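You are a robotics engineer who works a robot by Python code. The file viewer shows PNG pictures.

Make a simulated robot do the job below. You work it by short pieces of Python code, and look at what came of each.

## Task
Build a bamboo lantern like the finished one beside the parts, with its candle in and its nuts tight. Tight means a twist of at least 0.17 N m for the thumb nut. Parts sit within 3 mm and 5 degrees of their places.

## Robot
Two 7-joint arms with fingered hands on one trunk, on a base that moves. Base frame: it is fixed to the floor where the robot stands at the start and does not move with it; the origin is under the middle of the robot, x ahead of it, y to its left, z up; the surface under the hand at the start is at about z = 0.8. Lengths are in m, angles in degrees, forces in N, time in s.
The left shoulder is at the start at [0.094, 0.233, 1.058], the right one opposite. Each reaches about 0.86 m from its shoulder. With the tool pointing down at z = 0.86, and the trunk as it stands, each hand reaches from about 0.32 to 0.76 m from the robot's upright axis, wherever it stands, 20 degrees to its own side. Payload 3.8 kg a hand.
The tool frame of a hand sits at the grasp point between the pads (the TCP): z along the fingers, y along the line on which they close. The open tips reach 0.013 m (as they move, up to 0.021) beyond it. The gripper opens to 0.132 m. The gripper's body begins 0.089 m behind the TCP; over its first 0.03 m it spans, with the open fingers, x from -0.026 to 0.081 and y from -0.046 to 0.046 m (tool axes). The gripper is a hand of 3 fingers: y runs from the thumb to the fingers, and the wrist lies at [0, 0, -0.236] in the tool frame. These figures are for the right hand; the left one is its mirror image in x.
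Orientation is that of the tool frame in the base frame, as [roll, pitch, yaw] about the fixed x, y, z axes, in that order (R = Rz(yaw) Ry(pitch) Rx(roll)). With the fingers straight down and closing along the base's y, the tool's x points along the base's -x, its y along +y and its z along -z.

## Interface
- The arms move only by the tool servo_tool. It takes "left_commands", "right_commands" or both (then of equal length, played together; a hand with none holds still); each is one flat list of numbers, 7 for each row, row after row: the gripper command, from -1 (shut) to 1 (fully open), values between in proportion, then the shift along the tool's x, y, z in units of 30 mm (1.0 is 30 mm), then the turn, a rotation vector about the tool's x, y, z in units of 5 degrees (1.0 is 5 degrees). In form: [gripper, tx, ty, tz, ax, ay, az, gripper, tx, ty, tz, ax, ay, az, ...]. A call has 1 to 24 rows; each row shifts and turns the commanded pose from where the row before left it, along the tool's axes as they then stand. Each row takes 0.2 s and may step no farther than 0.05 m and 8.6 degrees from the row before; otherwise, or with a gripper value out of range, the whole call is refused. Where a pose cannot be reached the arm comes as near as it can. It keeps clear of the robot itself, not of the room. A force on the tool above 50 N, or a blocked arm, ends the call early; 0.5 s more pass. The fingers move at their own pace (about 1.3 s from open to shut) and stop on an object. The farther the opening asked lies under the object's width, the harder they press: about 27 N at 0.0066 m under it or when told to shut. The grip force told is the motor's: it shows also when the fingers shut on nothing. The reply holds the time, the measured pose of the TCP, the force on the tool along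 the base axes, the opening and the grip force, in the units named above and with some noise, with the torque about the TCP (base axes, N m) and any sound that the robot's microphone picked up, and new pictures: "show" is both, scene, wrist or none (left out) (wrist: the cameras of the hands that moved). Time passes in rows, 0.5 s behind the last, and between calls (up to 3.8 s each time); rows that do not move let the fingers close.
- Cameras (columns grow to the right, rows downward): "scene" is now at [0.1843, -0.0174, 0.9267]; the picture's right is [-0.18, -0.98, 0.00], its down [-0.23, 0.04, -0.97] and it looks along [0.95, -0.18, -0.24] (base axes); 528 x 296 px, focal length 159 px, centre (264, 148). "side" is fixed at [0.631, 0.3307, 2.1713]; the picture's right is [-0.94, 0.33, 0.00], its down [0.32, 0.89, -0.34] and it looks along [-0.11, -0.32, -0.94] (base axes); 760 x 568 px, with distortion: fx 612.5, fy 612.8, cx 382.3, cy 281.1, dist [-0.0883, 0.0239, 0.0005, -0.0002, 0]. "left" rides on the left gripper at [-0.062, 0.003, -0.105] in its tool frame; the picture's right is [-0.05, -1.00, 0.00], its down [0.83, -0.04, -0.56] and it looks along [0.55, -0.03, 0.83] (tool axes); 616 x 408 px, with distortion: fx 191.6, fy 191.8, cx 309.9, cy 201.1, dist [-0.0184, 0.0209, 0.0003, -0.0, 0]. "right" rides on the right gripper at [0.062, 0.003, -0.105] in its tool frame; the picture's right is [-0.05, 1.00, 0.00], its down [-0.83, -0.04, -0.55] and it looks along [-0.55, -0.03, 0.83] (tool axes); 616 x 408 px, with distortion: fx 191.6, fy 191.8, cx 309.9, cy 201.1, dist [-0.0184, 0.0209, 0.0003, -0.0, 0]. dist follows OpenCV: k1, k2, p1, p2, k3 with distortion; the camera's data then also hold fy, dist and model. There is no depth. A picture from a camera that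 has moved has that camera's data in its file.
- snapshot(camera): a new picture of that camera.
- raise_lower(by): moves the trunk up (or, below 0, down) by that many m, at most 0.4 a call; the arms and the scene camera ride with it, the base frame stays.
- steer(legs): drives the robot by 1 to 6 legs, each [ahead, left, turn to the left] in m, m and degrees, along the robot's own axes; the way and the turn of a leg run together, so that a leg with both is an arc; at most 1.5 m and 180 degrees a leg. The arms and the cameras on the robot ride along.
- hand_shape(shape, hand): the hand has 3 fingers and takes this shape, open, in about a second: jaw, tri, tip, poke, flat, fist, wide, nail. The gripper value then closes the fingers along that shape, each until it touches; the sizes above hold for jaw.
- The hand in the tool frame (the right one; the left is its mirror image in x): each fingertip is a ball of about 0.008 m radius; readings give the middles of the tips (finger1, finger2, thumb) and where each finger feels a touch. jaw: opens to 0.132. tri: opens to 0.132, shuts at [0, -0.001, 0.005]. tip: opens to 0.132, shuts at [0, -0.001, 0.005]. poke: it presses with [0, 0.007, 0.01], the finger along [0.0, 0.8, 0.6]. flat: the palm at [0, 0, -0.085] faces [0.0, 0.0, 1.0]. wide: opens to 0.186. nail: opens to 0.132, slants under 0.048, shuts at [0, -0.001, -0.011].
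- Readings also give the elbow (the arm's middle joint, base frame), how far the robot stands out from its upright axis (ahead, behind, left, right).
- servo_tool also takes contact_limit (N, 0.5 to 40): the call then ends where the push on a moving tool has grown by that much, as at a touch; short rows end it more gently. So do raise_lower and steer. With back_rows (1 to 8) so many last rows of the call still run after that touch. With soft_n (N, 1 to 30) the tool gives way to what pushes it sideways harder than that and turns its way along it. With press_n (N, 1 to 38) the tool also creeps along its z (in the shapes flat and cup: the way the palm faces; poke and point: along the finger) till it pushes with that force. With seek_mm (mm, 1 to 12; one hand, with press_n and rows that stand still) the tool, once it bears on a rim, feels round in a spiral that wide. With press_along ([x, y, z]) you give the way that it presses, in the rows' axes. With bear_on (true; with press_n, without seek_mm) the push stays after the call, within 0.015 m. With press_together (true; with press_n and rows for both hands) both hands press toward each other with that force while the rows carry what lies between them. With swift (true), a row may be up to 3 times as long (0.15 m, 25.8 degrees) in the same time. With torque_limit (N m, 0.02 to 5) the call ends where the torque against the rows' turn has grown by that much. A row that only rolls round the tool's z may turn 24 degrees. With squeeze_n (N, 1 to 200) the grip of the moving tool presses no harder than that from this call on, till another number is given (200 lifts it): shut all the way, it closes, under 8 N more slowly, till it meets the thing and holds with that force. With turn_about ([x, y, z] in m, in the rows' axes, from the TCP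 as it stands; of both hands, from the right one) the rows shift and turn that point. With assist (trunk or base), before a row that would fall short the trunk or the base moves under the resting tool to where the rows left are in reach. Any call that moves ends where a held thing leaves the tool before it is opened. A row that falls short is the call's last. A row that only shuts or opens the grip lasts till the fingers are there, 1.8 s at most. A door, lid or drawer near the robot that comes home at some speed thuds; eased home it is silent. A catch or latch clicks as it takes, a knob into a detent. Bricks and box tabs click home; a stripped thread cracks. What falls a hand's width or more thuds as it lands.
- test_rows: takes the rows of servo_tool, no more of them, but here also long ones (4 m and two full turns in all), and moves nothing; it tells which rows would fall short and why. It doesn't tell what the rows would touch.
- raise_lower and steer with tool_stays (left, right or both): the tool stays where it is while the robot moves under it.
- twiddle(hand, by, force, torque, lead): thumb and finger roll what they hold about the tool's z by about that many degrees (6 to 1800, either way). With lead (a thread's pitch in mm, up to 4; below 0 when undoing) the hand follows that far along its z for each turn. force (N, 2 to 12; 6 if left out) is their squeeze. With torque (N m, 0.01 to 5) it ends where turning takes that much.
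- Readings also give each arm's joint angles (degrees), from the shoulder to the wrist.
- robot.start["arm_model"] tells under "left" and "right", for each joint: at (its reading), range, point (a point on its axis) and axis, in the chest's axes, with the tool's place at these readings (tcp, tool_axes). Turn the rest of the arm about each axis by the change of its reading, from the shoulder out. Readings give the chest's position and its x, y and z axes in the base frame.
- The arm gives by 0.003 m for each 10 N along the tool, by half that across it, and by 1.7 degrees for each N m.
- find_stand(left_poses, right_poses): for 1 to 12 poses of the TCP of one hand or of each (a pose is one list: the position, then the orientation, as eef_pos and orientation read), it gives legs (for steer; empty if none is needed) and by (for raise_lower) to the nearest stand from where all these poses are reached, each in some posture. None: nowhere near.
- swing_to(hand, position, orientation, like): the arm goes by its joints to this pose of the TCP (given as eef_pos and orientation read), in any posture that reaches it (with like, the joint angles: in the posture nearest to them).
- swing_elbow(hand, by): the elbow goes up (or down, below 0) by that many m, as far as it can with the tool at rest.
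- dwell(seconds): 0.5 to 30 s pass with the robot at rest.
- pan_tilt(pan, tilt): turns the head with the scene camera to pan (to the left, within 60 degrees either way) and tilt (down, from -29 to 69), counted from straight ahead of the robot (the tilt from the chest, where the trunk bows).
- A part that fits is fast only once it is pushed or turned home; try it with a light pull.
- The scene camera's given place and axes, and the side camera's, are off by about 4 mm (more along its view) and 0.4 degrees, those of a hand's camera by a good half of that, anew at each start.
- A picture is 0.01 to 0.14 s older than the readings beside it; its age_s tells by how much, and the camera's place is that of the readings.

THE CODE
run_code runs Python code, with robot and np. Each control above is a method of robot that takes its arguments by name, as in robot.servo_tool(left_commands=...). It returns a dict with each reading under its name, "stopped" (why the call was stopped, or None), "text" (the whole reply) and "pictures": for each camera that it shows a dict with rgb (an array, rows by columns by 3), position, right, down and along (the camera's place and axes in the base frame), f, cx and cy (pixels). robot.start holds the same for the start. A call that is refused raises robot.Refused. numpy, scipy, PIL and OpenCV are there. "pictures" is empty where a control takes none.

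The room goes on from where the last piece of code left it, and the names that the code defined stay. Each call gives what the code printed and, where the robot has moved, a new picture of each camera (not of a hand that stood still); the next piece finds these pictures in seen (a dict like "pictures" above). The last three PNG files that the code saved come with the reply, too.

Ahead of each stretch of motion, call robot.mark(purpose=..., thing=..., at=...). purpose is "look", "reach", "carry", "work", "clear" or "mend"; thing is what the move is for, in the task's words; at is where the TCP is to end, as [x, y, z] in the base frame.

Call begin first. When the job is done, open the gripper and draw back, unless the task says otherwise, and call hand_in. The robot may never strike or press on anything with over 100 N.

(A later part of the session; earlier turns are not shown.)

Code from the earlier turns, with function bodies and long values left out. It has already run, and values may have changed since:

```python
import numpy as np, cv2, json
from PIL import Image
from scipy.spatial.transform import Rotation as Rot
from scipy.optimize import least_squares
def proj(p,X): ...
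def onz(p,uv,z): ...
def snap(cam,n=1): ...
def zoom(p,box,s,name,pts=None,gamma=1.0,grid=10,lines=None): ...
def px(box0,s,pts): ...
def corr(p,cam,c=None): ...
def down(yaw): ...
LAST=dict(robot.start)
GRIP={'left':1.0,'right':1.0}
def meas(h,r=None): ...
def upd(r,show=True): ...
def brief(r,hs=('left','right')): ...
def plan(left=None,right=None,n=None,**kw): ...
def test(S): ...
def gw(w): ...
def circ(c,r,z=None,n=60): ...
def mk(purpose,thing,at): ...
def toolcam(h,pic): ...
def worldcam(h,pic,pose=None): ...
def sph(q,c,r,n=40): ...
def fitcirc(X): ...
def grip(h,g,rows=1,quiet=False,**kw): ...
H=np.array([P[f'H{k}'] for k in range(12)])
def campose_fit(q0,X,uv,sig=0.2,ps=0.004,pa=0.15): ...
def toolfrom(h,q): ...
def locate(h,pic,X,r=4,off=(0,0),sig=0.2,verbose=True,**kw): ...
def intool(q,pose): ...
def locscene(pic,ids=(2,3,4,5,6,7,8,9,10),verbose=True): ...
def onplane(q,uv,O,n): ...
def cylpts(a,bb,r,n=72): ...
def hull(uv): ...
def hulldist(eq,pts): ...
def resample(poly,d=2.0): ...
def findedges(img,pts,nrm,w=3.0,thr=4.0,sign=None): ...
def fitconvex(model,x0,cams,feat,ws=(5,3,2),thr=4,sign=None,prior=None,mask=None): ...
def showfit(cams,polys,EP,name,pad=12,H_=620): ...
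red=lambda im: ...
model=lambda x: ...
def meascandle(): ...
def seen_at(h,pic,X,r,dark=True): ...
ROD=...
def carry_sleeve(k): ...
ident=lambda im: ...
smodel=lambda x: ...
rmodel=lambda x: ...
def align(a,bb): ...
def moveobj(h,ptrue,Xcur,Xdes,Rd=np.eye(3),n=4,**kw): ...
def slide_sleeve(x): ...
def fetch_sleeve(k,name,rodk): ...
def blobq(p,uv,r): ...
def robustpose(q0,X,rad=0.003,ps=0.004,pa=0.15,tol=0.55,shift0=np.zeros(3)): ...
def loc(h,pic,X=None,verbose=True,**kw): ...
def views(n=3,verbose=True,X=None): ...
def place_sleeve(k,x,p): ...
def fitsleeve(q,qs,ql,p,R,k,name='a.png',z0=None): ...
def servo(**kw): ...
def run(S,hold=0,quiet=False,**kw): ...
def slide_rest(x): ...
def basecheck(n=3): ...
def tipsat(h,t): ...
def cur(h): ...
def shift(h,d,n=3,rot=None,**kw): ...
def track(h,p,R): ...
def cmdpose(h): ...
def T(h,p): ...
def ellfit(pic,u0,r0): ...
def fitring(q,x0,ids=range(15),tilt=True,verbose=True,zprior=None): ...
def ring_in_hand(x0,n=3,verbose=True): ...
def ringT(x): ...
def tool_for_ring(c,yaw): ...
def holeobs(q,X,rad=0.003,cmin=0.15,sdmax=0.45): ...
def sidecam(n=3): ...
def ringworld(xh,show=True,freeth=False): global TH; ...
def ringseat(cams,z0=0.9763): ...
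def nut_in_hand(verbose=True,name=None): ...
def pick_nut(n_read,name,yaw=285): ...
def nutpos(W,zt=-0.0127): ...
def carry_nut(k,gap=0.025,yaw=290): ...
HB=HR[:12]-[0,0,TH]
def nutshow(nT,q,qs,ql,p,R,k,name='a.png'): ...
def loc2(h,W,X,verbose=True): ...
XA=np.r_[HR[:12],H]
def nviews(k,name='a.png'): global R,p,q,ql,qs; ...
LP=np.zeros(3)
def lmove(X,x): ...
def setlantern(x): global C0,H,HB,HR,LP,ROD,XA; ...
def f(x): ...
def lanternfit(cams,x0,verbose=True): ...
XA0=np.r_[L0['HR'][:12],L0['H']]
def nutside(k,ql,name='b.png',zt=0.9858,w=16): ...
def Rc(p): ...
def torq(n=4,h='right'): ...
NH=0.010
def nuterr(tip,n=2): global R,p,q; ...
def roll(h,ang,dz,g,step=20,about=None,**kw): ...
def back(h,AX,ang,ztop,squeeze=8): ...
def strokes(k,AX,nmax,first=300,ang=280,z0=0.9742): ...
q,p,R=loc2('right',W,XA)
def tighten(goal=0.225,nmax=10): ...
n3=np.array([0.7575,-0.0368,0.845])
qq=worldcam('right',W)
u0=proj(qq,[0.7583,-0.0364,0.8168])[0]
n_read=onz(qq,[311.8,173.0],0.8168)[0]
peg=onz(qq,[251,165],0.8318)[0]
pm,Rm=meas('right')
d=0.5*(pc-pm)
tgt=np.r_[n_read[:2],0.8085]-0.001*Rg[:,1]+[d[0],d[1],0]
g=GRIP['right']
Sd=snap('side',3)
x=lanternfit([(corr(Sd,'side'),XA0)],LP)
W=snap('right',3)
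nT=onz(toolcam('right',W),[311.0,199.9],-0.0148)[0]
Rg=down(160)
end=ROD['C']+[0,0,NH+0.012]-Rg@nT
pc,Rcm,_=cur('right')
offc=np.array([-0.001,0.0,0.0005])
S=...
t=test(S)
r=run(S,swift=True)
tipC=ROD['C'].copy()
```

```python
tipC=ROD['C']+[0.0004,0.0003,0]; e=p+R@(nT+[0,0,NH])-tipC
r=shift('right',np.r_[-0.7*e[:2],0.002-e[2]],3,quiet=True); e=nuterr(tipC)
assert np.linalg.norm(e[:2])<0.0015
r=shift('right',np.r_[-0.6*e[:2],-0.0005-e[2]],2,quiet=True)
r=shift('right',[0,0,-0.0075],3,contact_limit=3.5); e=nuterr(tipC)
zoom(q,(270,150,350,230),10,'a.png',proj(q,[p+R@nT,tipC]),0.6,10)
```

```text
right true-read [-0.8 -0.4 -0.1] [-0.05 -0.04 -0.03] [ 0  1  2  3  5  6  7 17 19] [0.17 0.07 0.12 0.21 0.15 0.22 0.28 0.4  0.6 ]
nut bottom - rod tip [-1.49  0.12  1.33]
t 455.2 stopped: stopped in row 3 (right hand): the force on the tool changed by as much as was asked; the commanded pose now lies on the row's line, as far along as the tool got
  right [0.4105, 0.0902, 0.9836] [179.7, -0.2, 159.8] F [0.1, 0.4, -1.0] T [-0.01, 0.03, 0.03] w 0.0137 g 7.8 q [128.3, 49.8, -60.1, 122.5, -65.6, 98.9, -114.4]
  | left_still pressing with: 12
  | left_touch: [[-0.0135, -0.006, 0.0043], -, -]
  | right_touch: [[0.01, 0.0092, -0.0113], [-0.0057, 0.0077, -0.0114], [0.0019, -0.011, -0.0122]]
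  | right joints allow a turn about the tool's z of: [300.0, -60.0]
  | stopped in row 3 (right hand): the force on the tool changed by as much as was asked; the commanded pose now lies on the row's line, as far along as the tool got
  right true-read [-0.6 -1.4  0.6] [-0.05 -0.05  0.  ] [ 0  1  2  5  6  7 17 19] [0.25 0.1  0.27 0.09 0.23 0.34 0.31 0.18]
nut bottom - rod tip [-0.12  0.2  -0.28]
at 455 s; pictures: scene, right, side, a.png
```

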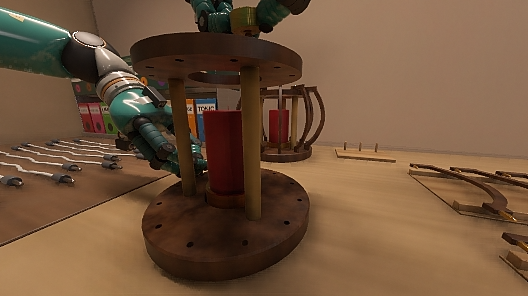

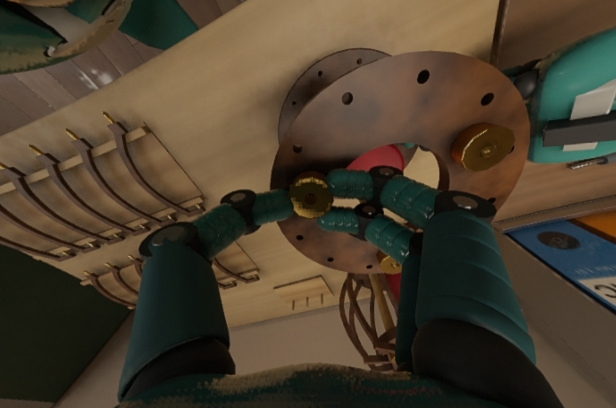

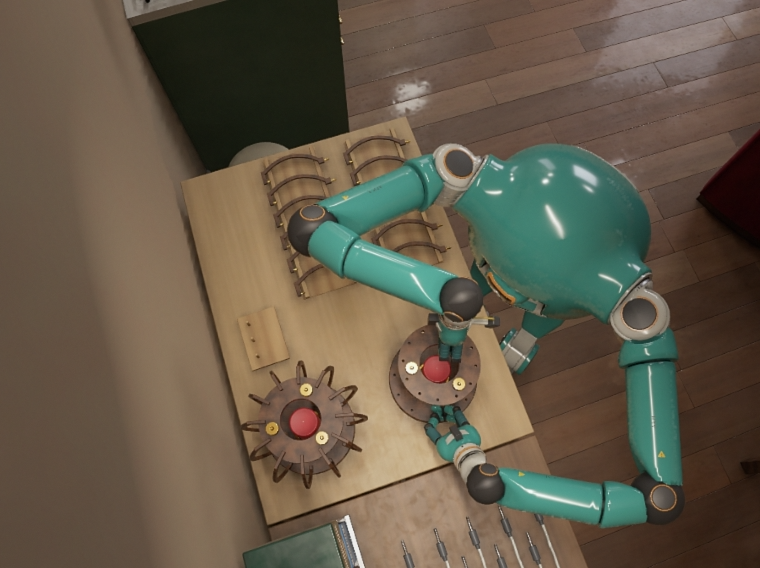

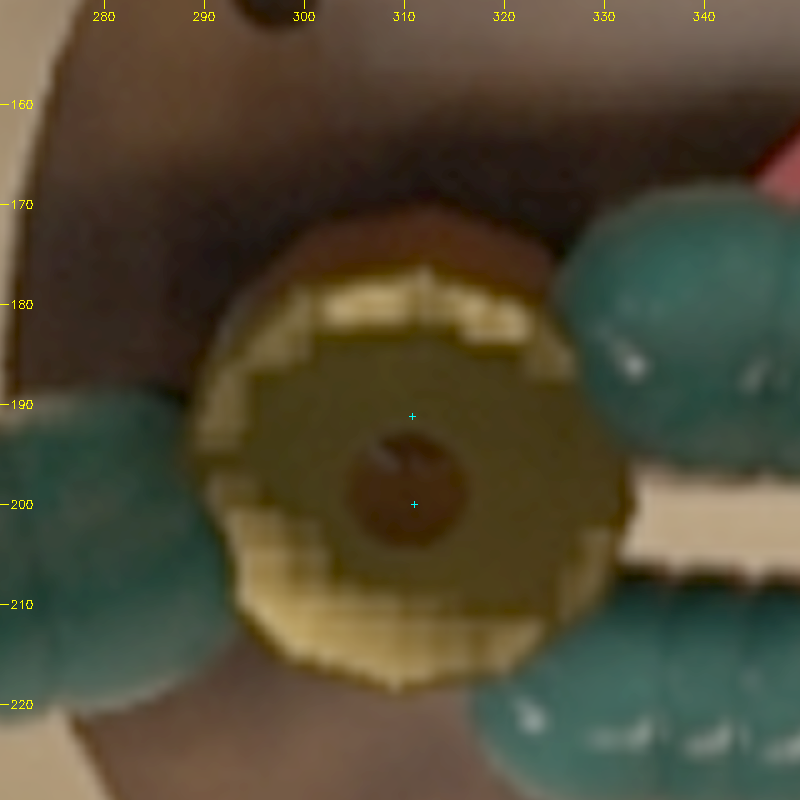

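```python
W=snap('right',4); q,p,R=loc2('right',W,XA); Sc=snap('scene',4)
qs,K,e=robustpose(corr(Sc,'scene'),np.r_[H[2:11],HB[0:8]],ps=0.0015,pa=0.2); print(K,e.round(2))
zoom(qs,(215,0,280,50),20,'a.png',proj(qs,[ROD['C'],ROD['C']-[0,0,0.005]]),0.5,10)
zoom(q,(280,163,342,225),16,'b.png',None,0.45,10)
print(LAST['right_fingertips'],qs['position'])
```

```text
right true-read [-0.6 -1.3  0.7] [-0.05 -0.07  0.  ] [ 0  1  2  5  6  7 17 19] [0.24 0.07 0.21 0.1  0.26 0.31 0.19 0.08]
[ 2  3  4  5  6  7  8  9 11 12 13 14] [0.22 0.06 0.2  0.05 0.11 0.08 0.17 0.23 0.27 0.01 0.11 0.45]
[[0.0115, 0.0155, -0.0115], [-0.0122, 0.0102, -0.0118], [-0.0001, -0.0178, -0.0122]] [0.2764 0.0309 0.9302]
at 459 s; pictures: a.png, b.png
```

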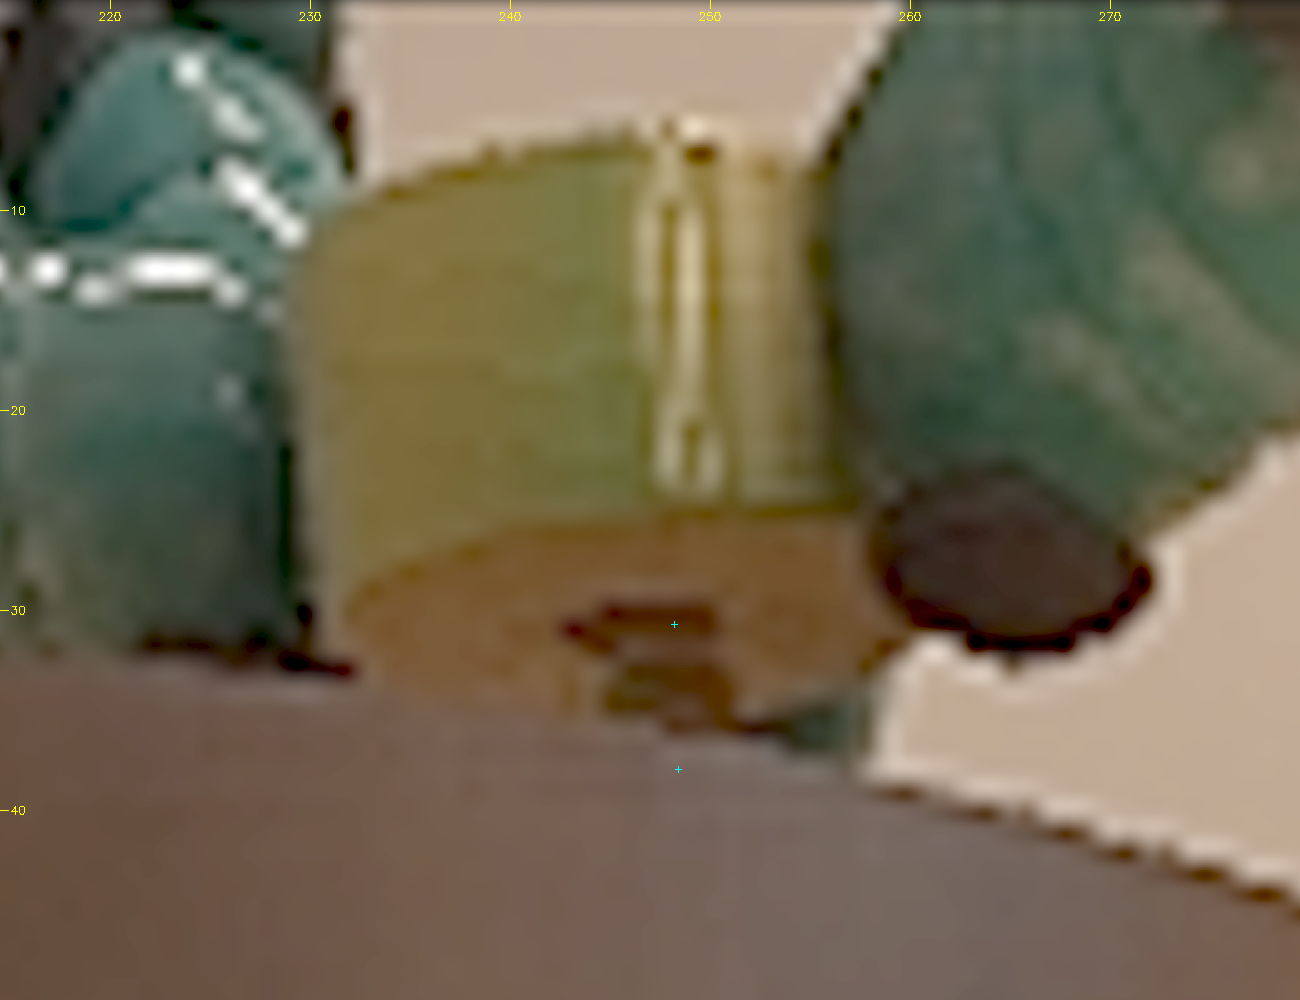

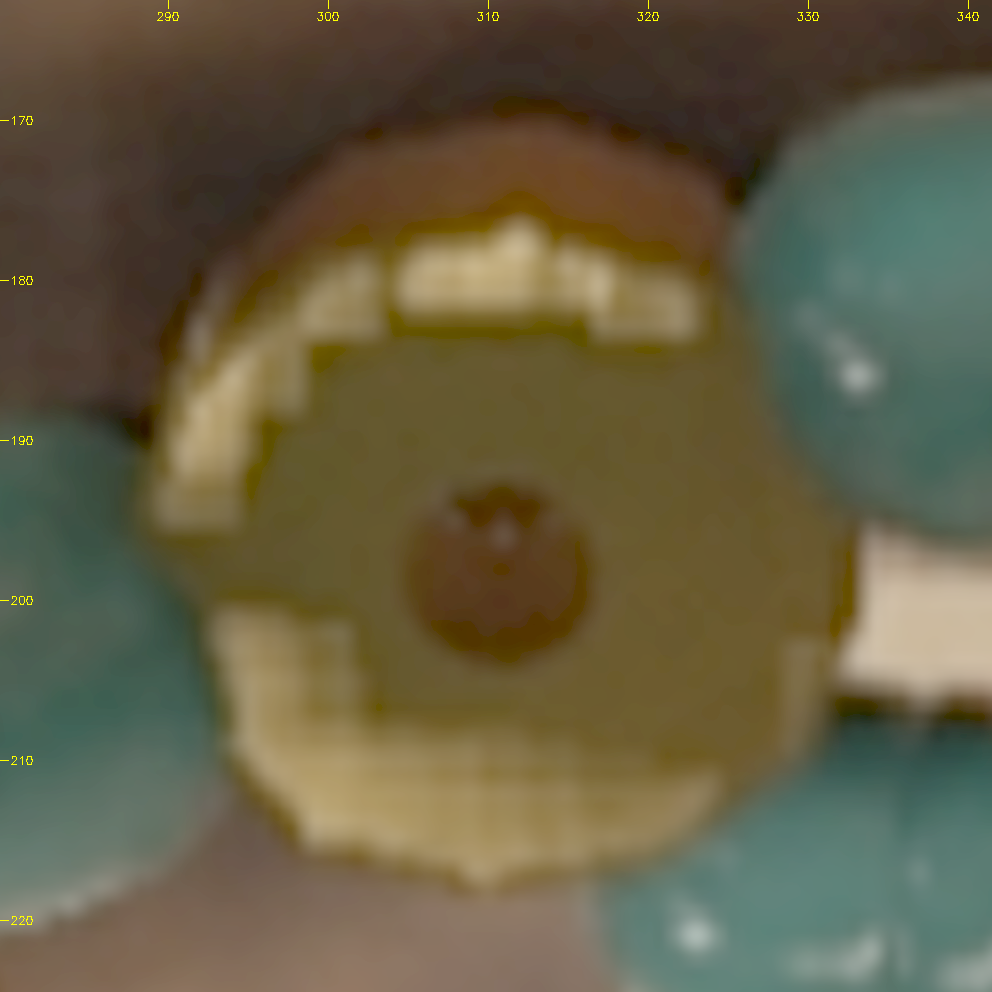

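```python
def ringd(c,cen,ax,rad,U):
    a=np.cross(ax,[0.3,0.9,0.1]); a/=np.linalg.norm(a); b=np.cross(ax,a); t=np.linspace(0,2*np.pi,720)
    Q=proj(c,cen+rad*(np.outer(np.cos(t),a)+np.outer(np.sin(t),b))); c0=Q.mean(0)
    out=[]
    for u in U:
        d=np.linalg.norm(Q-u,axis=1); i=d.argmin(); tt=Q[(i+1)%720]-Q[i-1]; n=np.array([tt[1],-tt[0]]); n/=np.linalg.norm(n)+1e-9
        out.append((u-Q[i])@n)
    return np.array(out),Q
Ut=px((280,163),16,[(530,222),(370,248),(250,320),(160,490),(305,842),(485,875),(640,840),(845,560),(690,265)]); Ub=px((280,163),16,[(540,110),(360,148),(730,180),(250,235)]); uh=px((280,163),16,[(500,573)])[0]
Sb=px((215,0),20,[(350,600),(420,565),(520,527),(700,515),(860,512),(760,715),(880,660)]); St=px((215,0),20,[(320,225),(400,188),(500,155),(620,135),(700,128),(820,150)]); sh=px((215,0),20,[(642,632)])[0]
def npose(x):
    ax=np.array([np.radians(x[3]),np.radians(x[4]),1.0]); ax/=np.linalg.norm(ax); bot=ROD['C']+x[:3]*1e-3; return bot,bot+ax*x[5]*1e-3,ax
def f(x):
    bot,top,ax=npose(x); rr=x[6]*1e-3
    return np.r_[ringd(q,top,ax,rr,Ut)[0],ringd(q,bot,ax,rr,Ub)[0],2*(proj(q,top)[0]-uh),ringd(qs,bot,ax,rr,Sb)[0],ringd(qs,top,ax,rr,St)[0],1.5*(proj(qs,bot)[0]-sh)]
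s=least_squares(f,[0,0,1,-10,4,11,11.8],diff_step=None); print(s.x.round(2),s.fun.round(1))
bot,top,ax=npose(s.x); print('tool frame: bot',(R.T@(bot-p)*1e3).round(2),'top',(R.T@(top-p)*1e3).round(2),'tilt',np.degrees(np.arccos(ax[2])))
rr=s.x[6]*1e-3
rd=hull(proj(qs,cylpts(ROD['C']-[0,0,0.0135],ROD['C'],0.003,24)))[0]
a=zoom(qs,(215,0,280,50),14,None,proj(qs,[bot]),0.5,10,[ringd(qs,top,ax,rr,[])[1],ringd(qs,bot,ax,rr,[])[1],ringd(qs,bot,ax,0.0033,[])[1],np.r_[rd,rd[:1]]])
b=zoom(q,(283,165,339,221),12.5,None,proj(q,[top]),0.5,10,[ringd(q,top,ax,rr,[])[1],ringd(q,bot,ax,rr,[])[1],ringd(q,top,ax,0.0033,[])[1]])
Image.fromarray(np.hstack([a,b])).save('a.png')
```

```text
[-0.1   0.91 -0.08 -7.59  1.52 10.86 12.17] [-0.   0.3  0.3  0.7 -1.1  0.   0.7  1.1 -0.3 -0.9 -0.3 -1.1 -0.1  0.2 -0.9  0.1 -0.3  0.  -0.3  0.8  0.  -0.9  0.2 -0.5 -0.5 -0.3  0.1  0.1  0.8 -0.3]
tool frame: bot [ 2.64 -0.52 -4.95] top [  4.1   -0.69 -15.71] tilt 7.694105160382567
at 459 s; pictures: a.png
```

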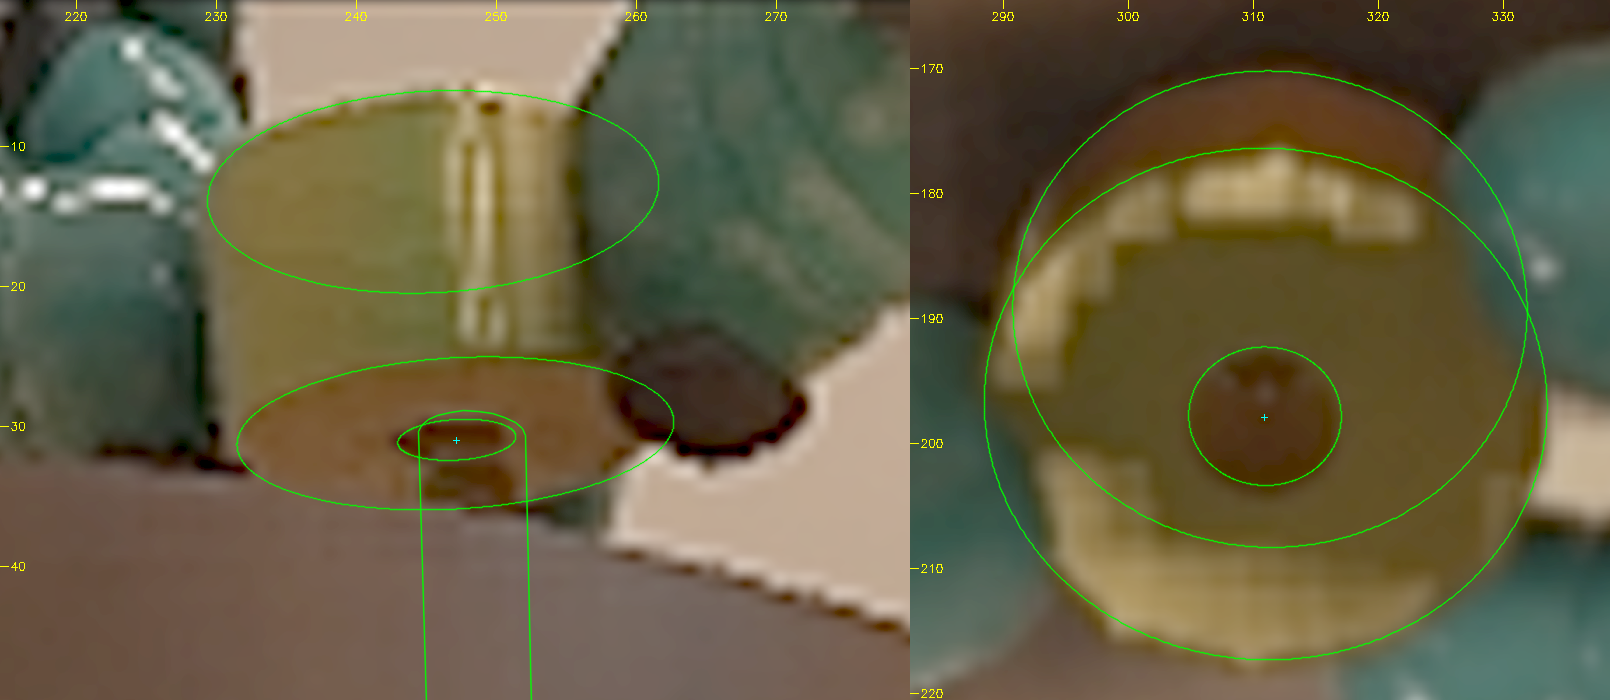

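```python
mk('mend','third thumb nut (level it over its rod)',T('right',p))
bT=R.T@(bot-p); aT=R.T@ax; tipC=ROD['C']+[0.0002,0.0002,-0.0008]
v=np.cross(ax,[0,0,1.0]); Rd=Rot.from_rotvec(v/np.linalg.norm(v)*np.arcsin(np.linalg.norm(v))*0.9).as_matrix()
r=moveobj('right',p,bot,np.r_[tipC[:2],bot[2]+0.0012],Rd,3,hold=1)
def nutC():
    global q,p,R,qs
    W=snap('right',3); q,p,R=loc2('right',W,XA); Sc=snap('scene',3)
    qs,K,e=robustpose(corr(Sc,'scene'),np.r_[H[2:11],HB[0:8]],ps=0.0015,pa=0.2)
    bot=p+R@bT; ax=R@aT; top=bot+0.0109*ax; print('bot-tip',((bot-tipC)*1e3).round(2),'axis deg',np.degrees(ax[:2]).round(1))
    rd=hull(proj(qs,cylpts(tipC-[0,0,0.0135],tipC,0.003,24)))[0]
    a=zoom(qs,(215,0,280,50),14,None,proj(qs,[bot]),0.5,10,[ringd(qs,top,ax,rr,[])[1],ringd(qs,bot,ax,rr,[])[1],np.r_[rd,rd[:1]]])
    b=zoom(q,(283,165,339,221),12.5,None,proj(q,[top]),0.5,10,[ringd(q,top,ax,rr,[])[1],ringd(q,bot,ax,rr,[])[1]])
    Image.fromarray(np.hstack([a,b])).save('a.png'); zoom(qs,(230,15,270,45),25,'b.png',None,0.5,5); return bot-tipC
e=nutC()
```

```text
t 460.1 stopped: None
  right [0.4118, 0.0881, 0.9841] [-179.0, -6.6, 160.1] F [-0.2, 0.2, -0.3] T [0.04, -0.01, 0.01] w 0.0128 g 7.9 q [124.6, 52.1, -57.5, 121.0, -63.0, 96.8, -118.2]
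  | left_still pressing with: 12
  | left_touch: [[-0.0131, -0.0059, 0.0038], -, -]
  | right_touch: [[0.0101, 0.0098, -0.0113], [-0.005, 0.0078, -0.0102], [0.0023, -0.0112, -0.0127]]
  | right joints allow a turn about the tool's z of: [310.0, -60.0]
  right true-read [-2.3  0.9  1.2] [ 0.06 -0.06 -0.03] [ 0  1  2  3  5  6  7 18] [0.09 0.24 0.25 0.1  0.05 0.19 0.1  0.61]
bot-tip [-0.15  0.68  2.02] axis deg [-1.1  0.4]
at 461 s; pictures: scene, right, side, a.png, b.png
```

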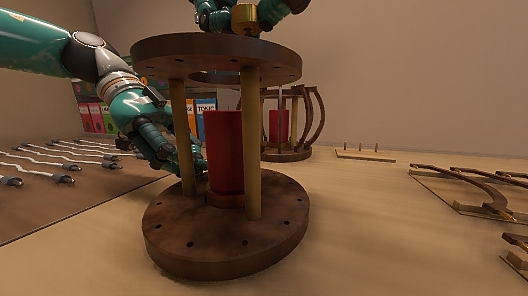

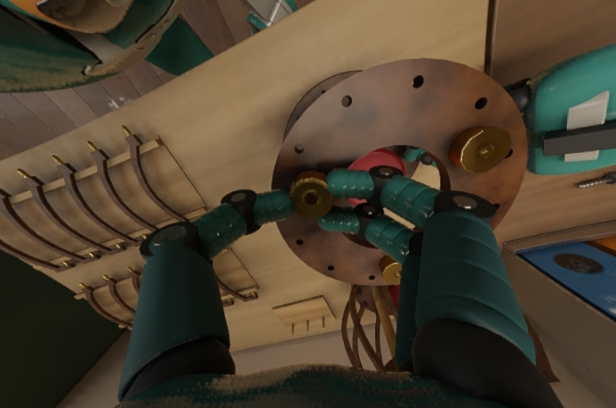

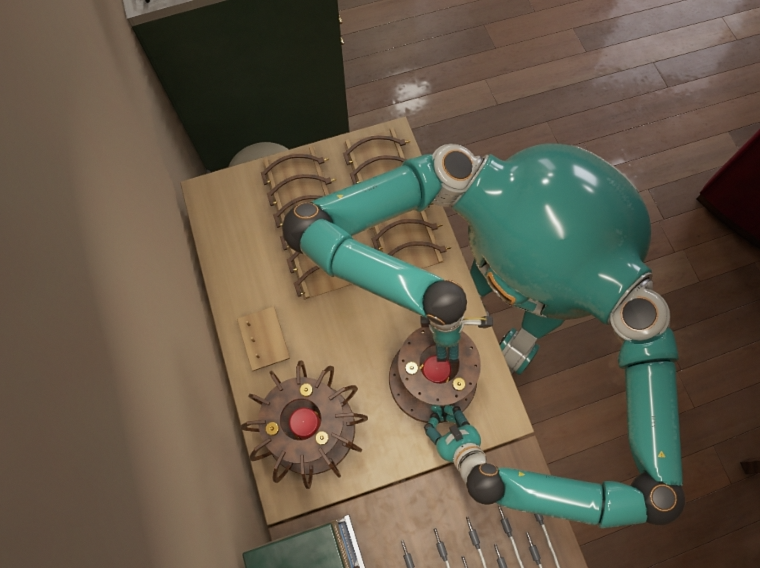

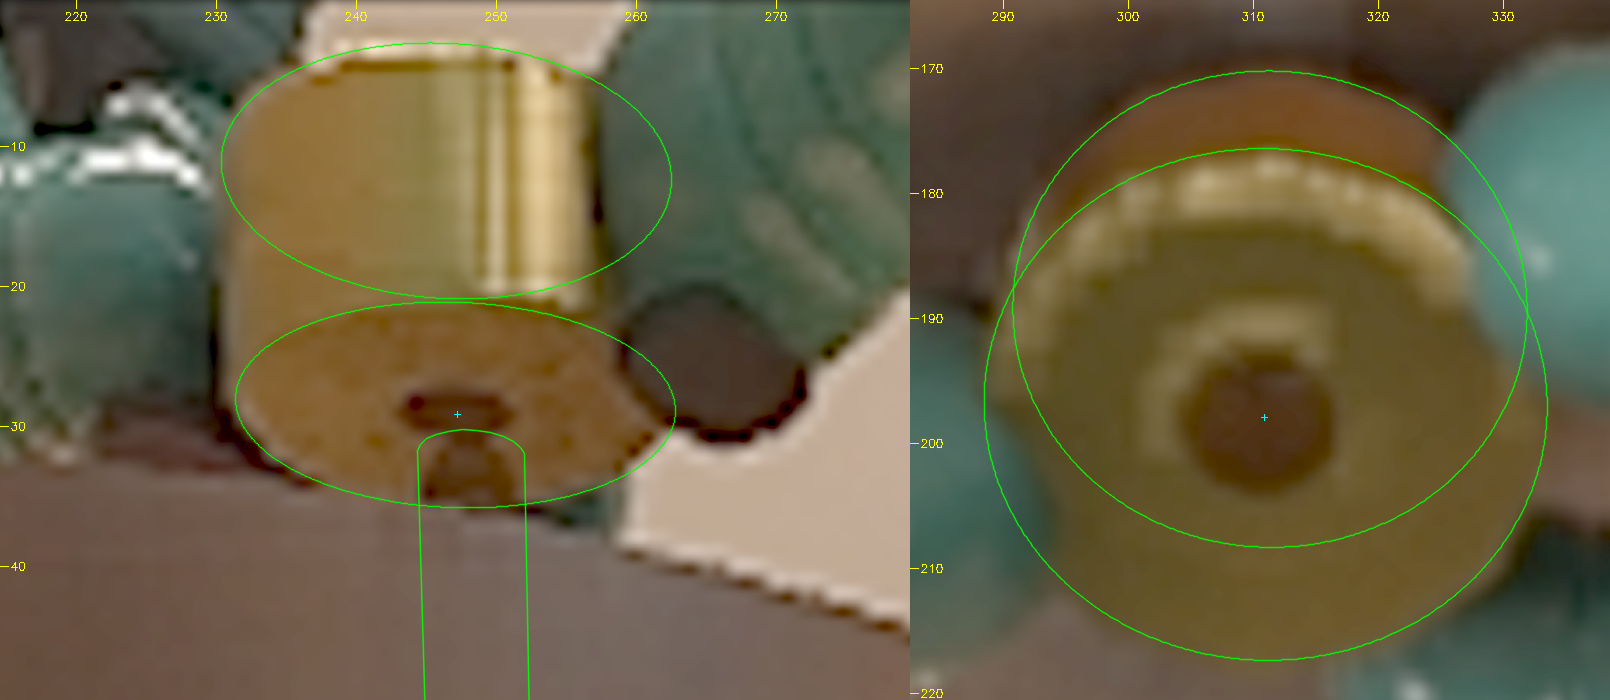

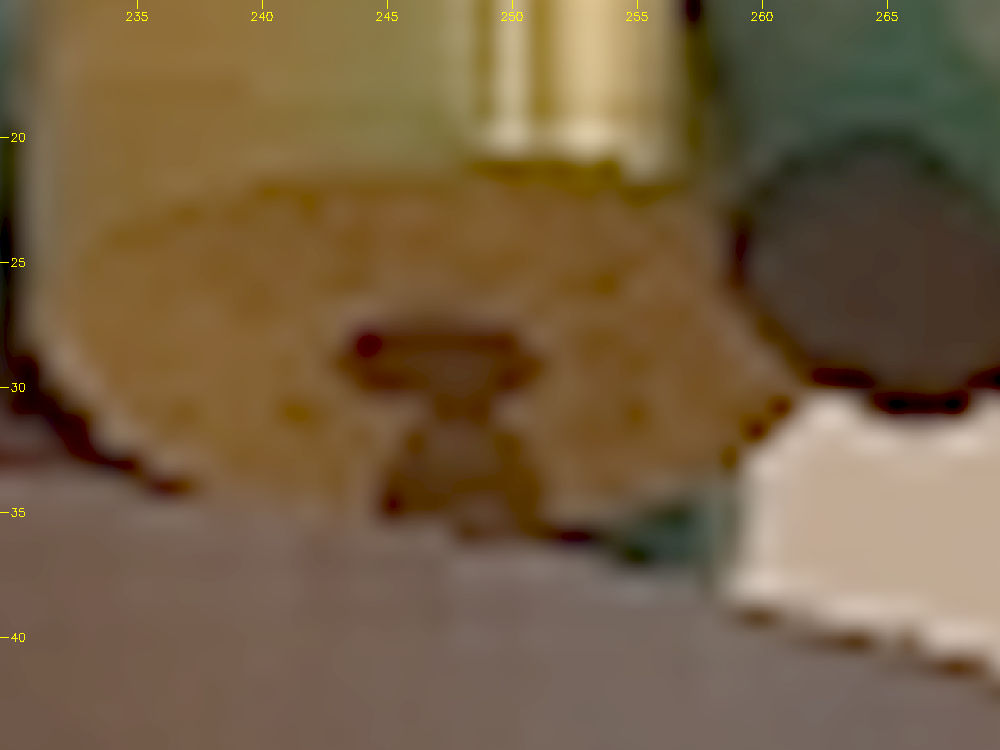

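```python
r=shift('right',[0.0,-0.0005,-0.0007],2,quiet=True)
e=nutC()
```

```text
right true-read [-2.5  0.9  1.1] [ 0.04 -0.07 -0.  ] [ 0  1  2  3  5  6  7 18] [0.12 0.27 0.24 0.1  0.12 0.19 0.11 0.64]
bot-tip [-0.19  0.54  1.88] axis deg [-1.1  0.4]
at 465 s; pictures: scene, side, a.png, b.png
```

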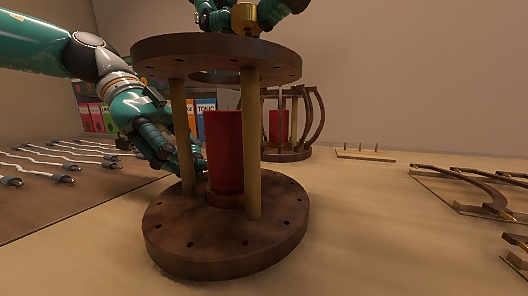

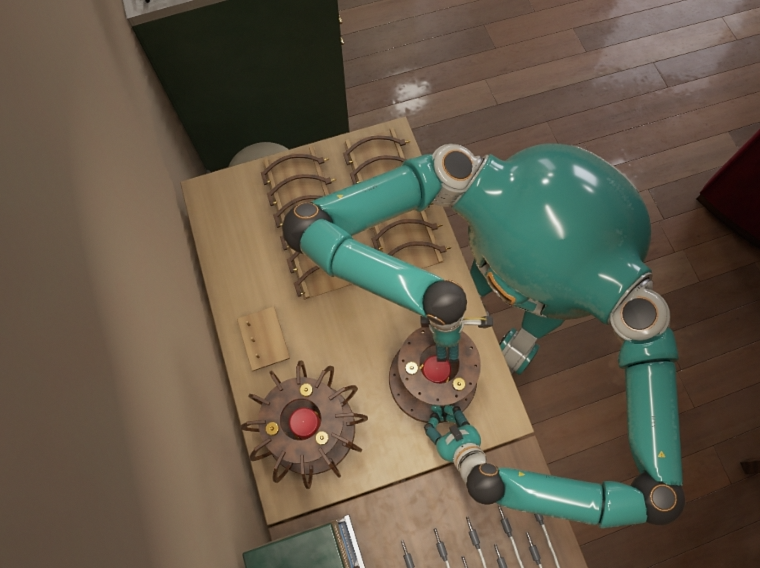

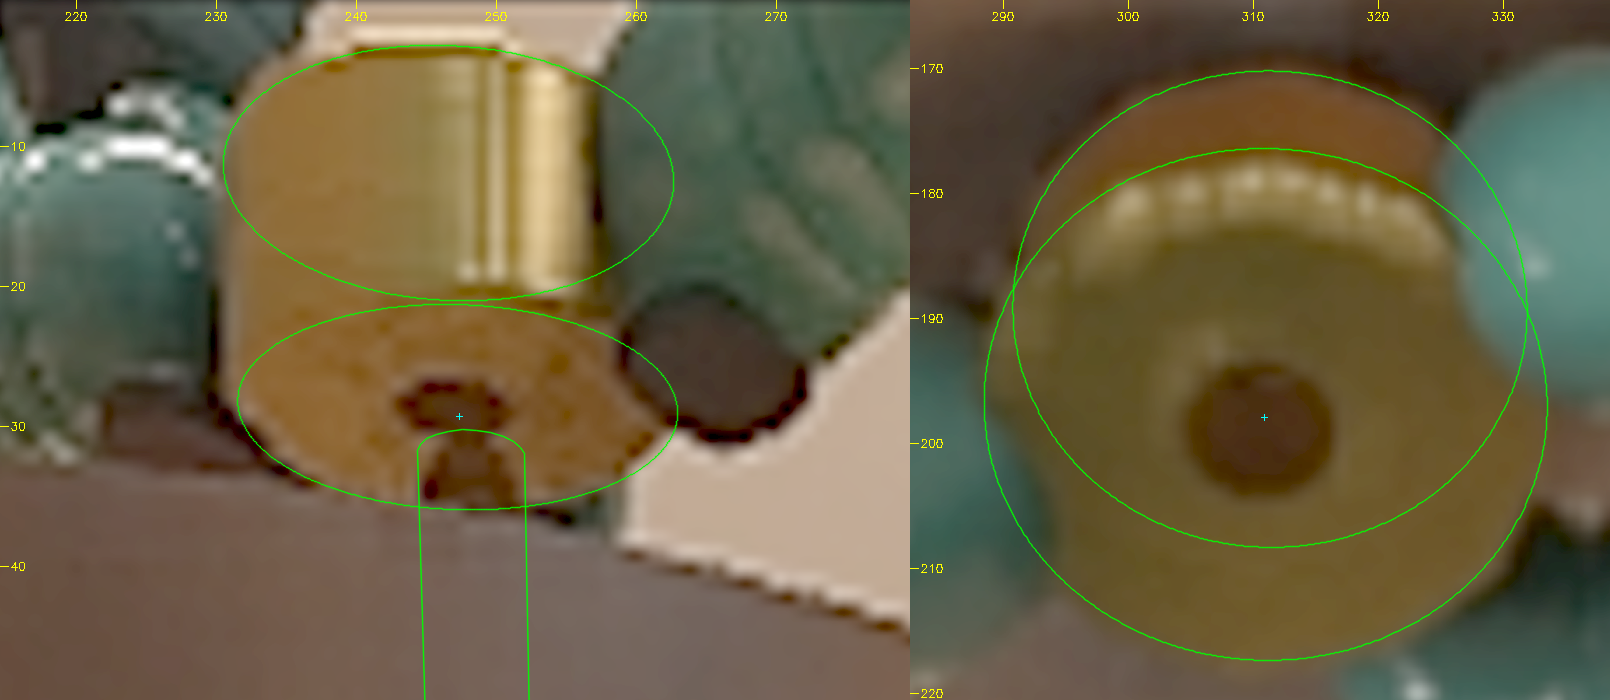

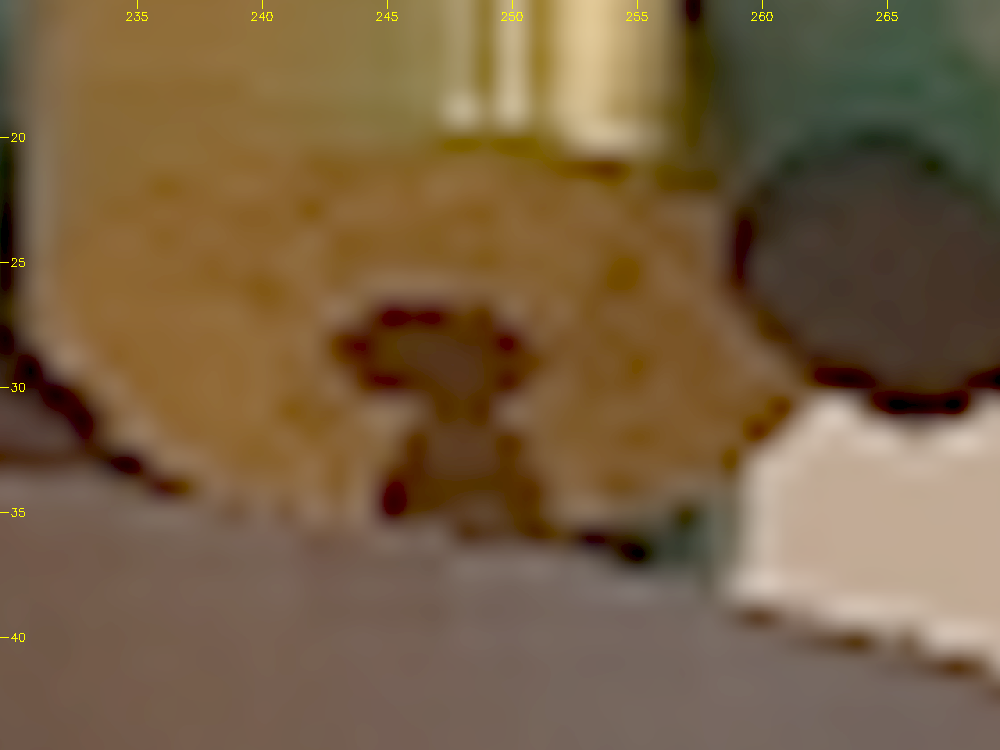

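```python
r=shift('right',[0.0002,-0.0008,-0.0006],2,quiet=True)
pm,Rm=meas('right')
r=upd(servo(right_commands=[-1,0,0,0,0,0,0]*8,press_n=2,press_along=list(Rm.T@[0,0,-1.0])),False); brief(r,['right'])
e=nutC()
```

```text
t 469.4 stopped: None
  right [0.4122, 0.0874, 0.9824] [-179.0, -6.6, 160.1] F [0.1, 1.8, 1.3] T [0.06, -0.01, -0.03] w 0.0133 g 7.9 q [124.1, 52.4, -57.5, 121.5, -63.3, 96.7, -118.2]
  | left_mean force: [-0.02, -0.02, 12.07]
  | left_still pressing with: 12
  | left_touch: [[-0.0133, -0.0055, 0.0039], -, -]
  | right_mean force: [0.01, 0.28, 0.86]
  | right_touch: [[0.0099, 0.01, -0.0123], [-0.0055, 0.0083, -0.0113], [0.0019, -0.0115, -0.0118]]
  | right joints allow a turn about the tool's z of: [310.0, -60.0]
  right true-read [-2.2 -0.1  0. ] [-0.07 -0.05 -0.05] [ 0  1  2  3  5  6  7 10] [0.04 0.07 0.14 0.08 0.06 0.21 0.1  0.24]
bot-tip [ 0.39 -0.94 -0.84] axis deg [-1.1  0.5]
at 471 s; pictures: scene, side, a.png, b.png
```

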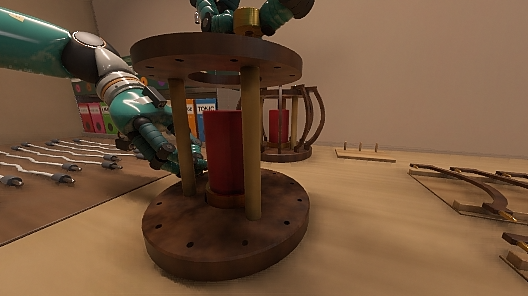

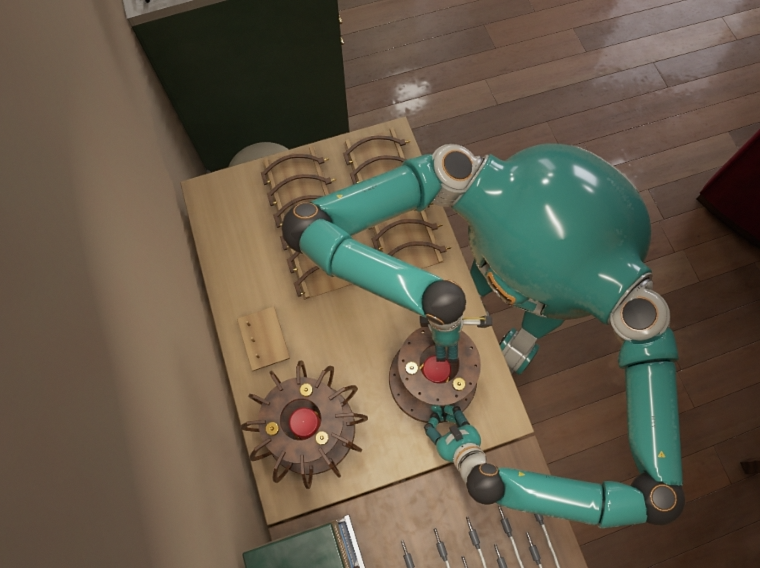

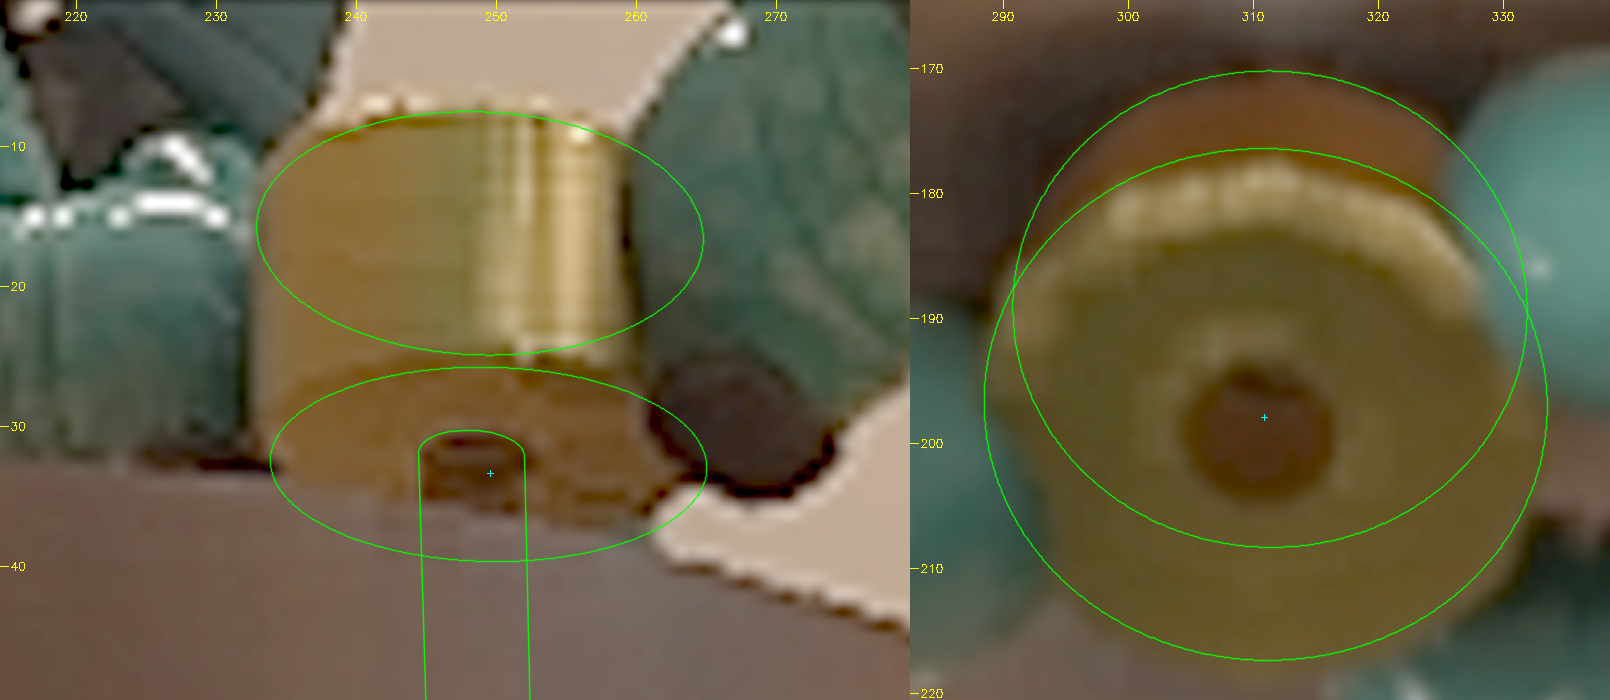

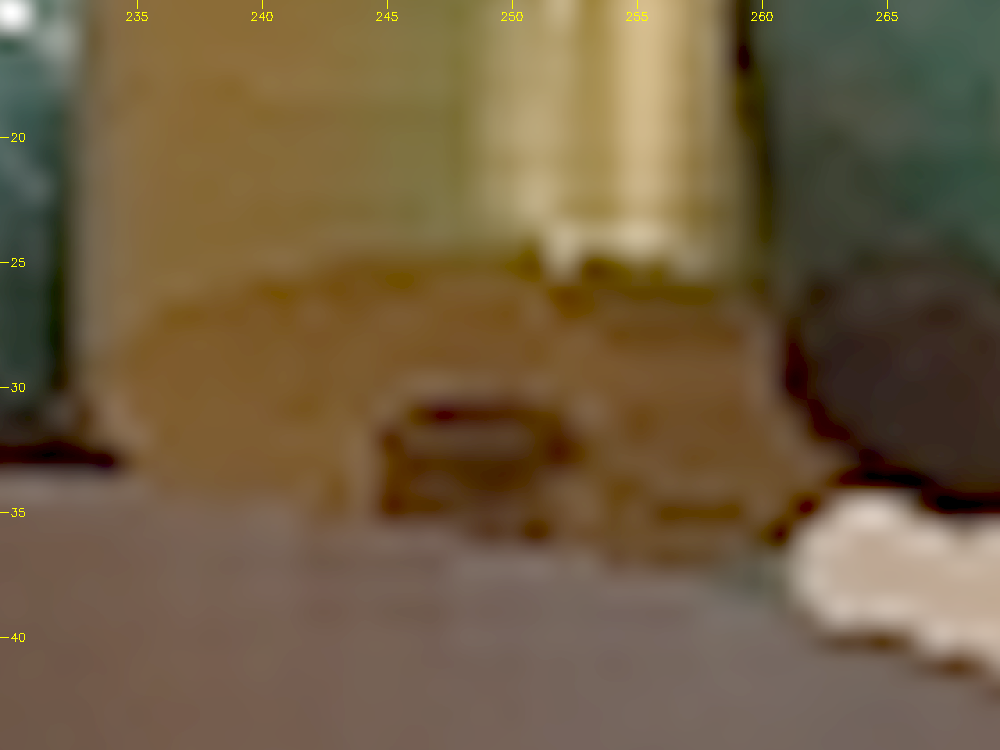

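```python
pm,Rm=meas('right'); d=Rm.T@np.array([-0.0001,0.0007,0])/0.03/2
r=upd(servo(right_commands=[-1,*d,0,0,0]*2+[-1,0,0,0,0,0,0]*8,press_n=2.5,press_along=list(Rm.T@[0,0,-1.0])),False); brief(r,['right'])
e=nutC()
```

```text
t 475.3 stopped: None
  right [0.4116, 0.0889, 0.9798] [-178.9, -6.7, 160.1] F [-0.3, -0.3, 0.0] T [0.0, -0.02, 0.0] w 0.0133 g 7.8 q [124.0, 52.2, -57.6, 121.4, -63.4, 96.7, -118.3]
  | left_mean force: [-0.12, 0.09, 12.04]
  | left_still pressing with: 12
  | left_touch: [[-0.0127, -0.0067, 0.0035], -, -]
  | right_mean force: [1.17, 0.24, 1.37]
  | right_touch: [[0.01, 0.0107, -0.0108], [-0.0057, 0.0078, -0.0114], [0.0017, -0.0116, -0.0125]]
  | right joints allow a turn about the tool's z of: [310.0, -60.0]
  right true-read [-1.7 -1.   1.4] [-0.06 -0.13 -0.04] [ 0  1  2  3  5  6  7 10] [0.05 0.13 0.16 0.07 0.1  0.1  0.17 0.2 ]
bot-tip [ 0.28 -0.41 -2.04] axis deg [-1.   0.6]
at 477 s; pictures: scene, side, a.png, b.png
```

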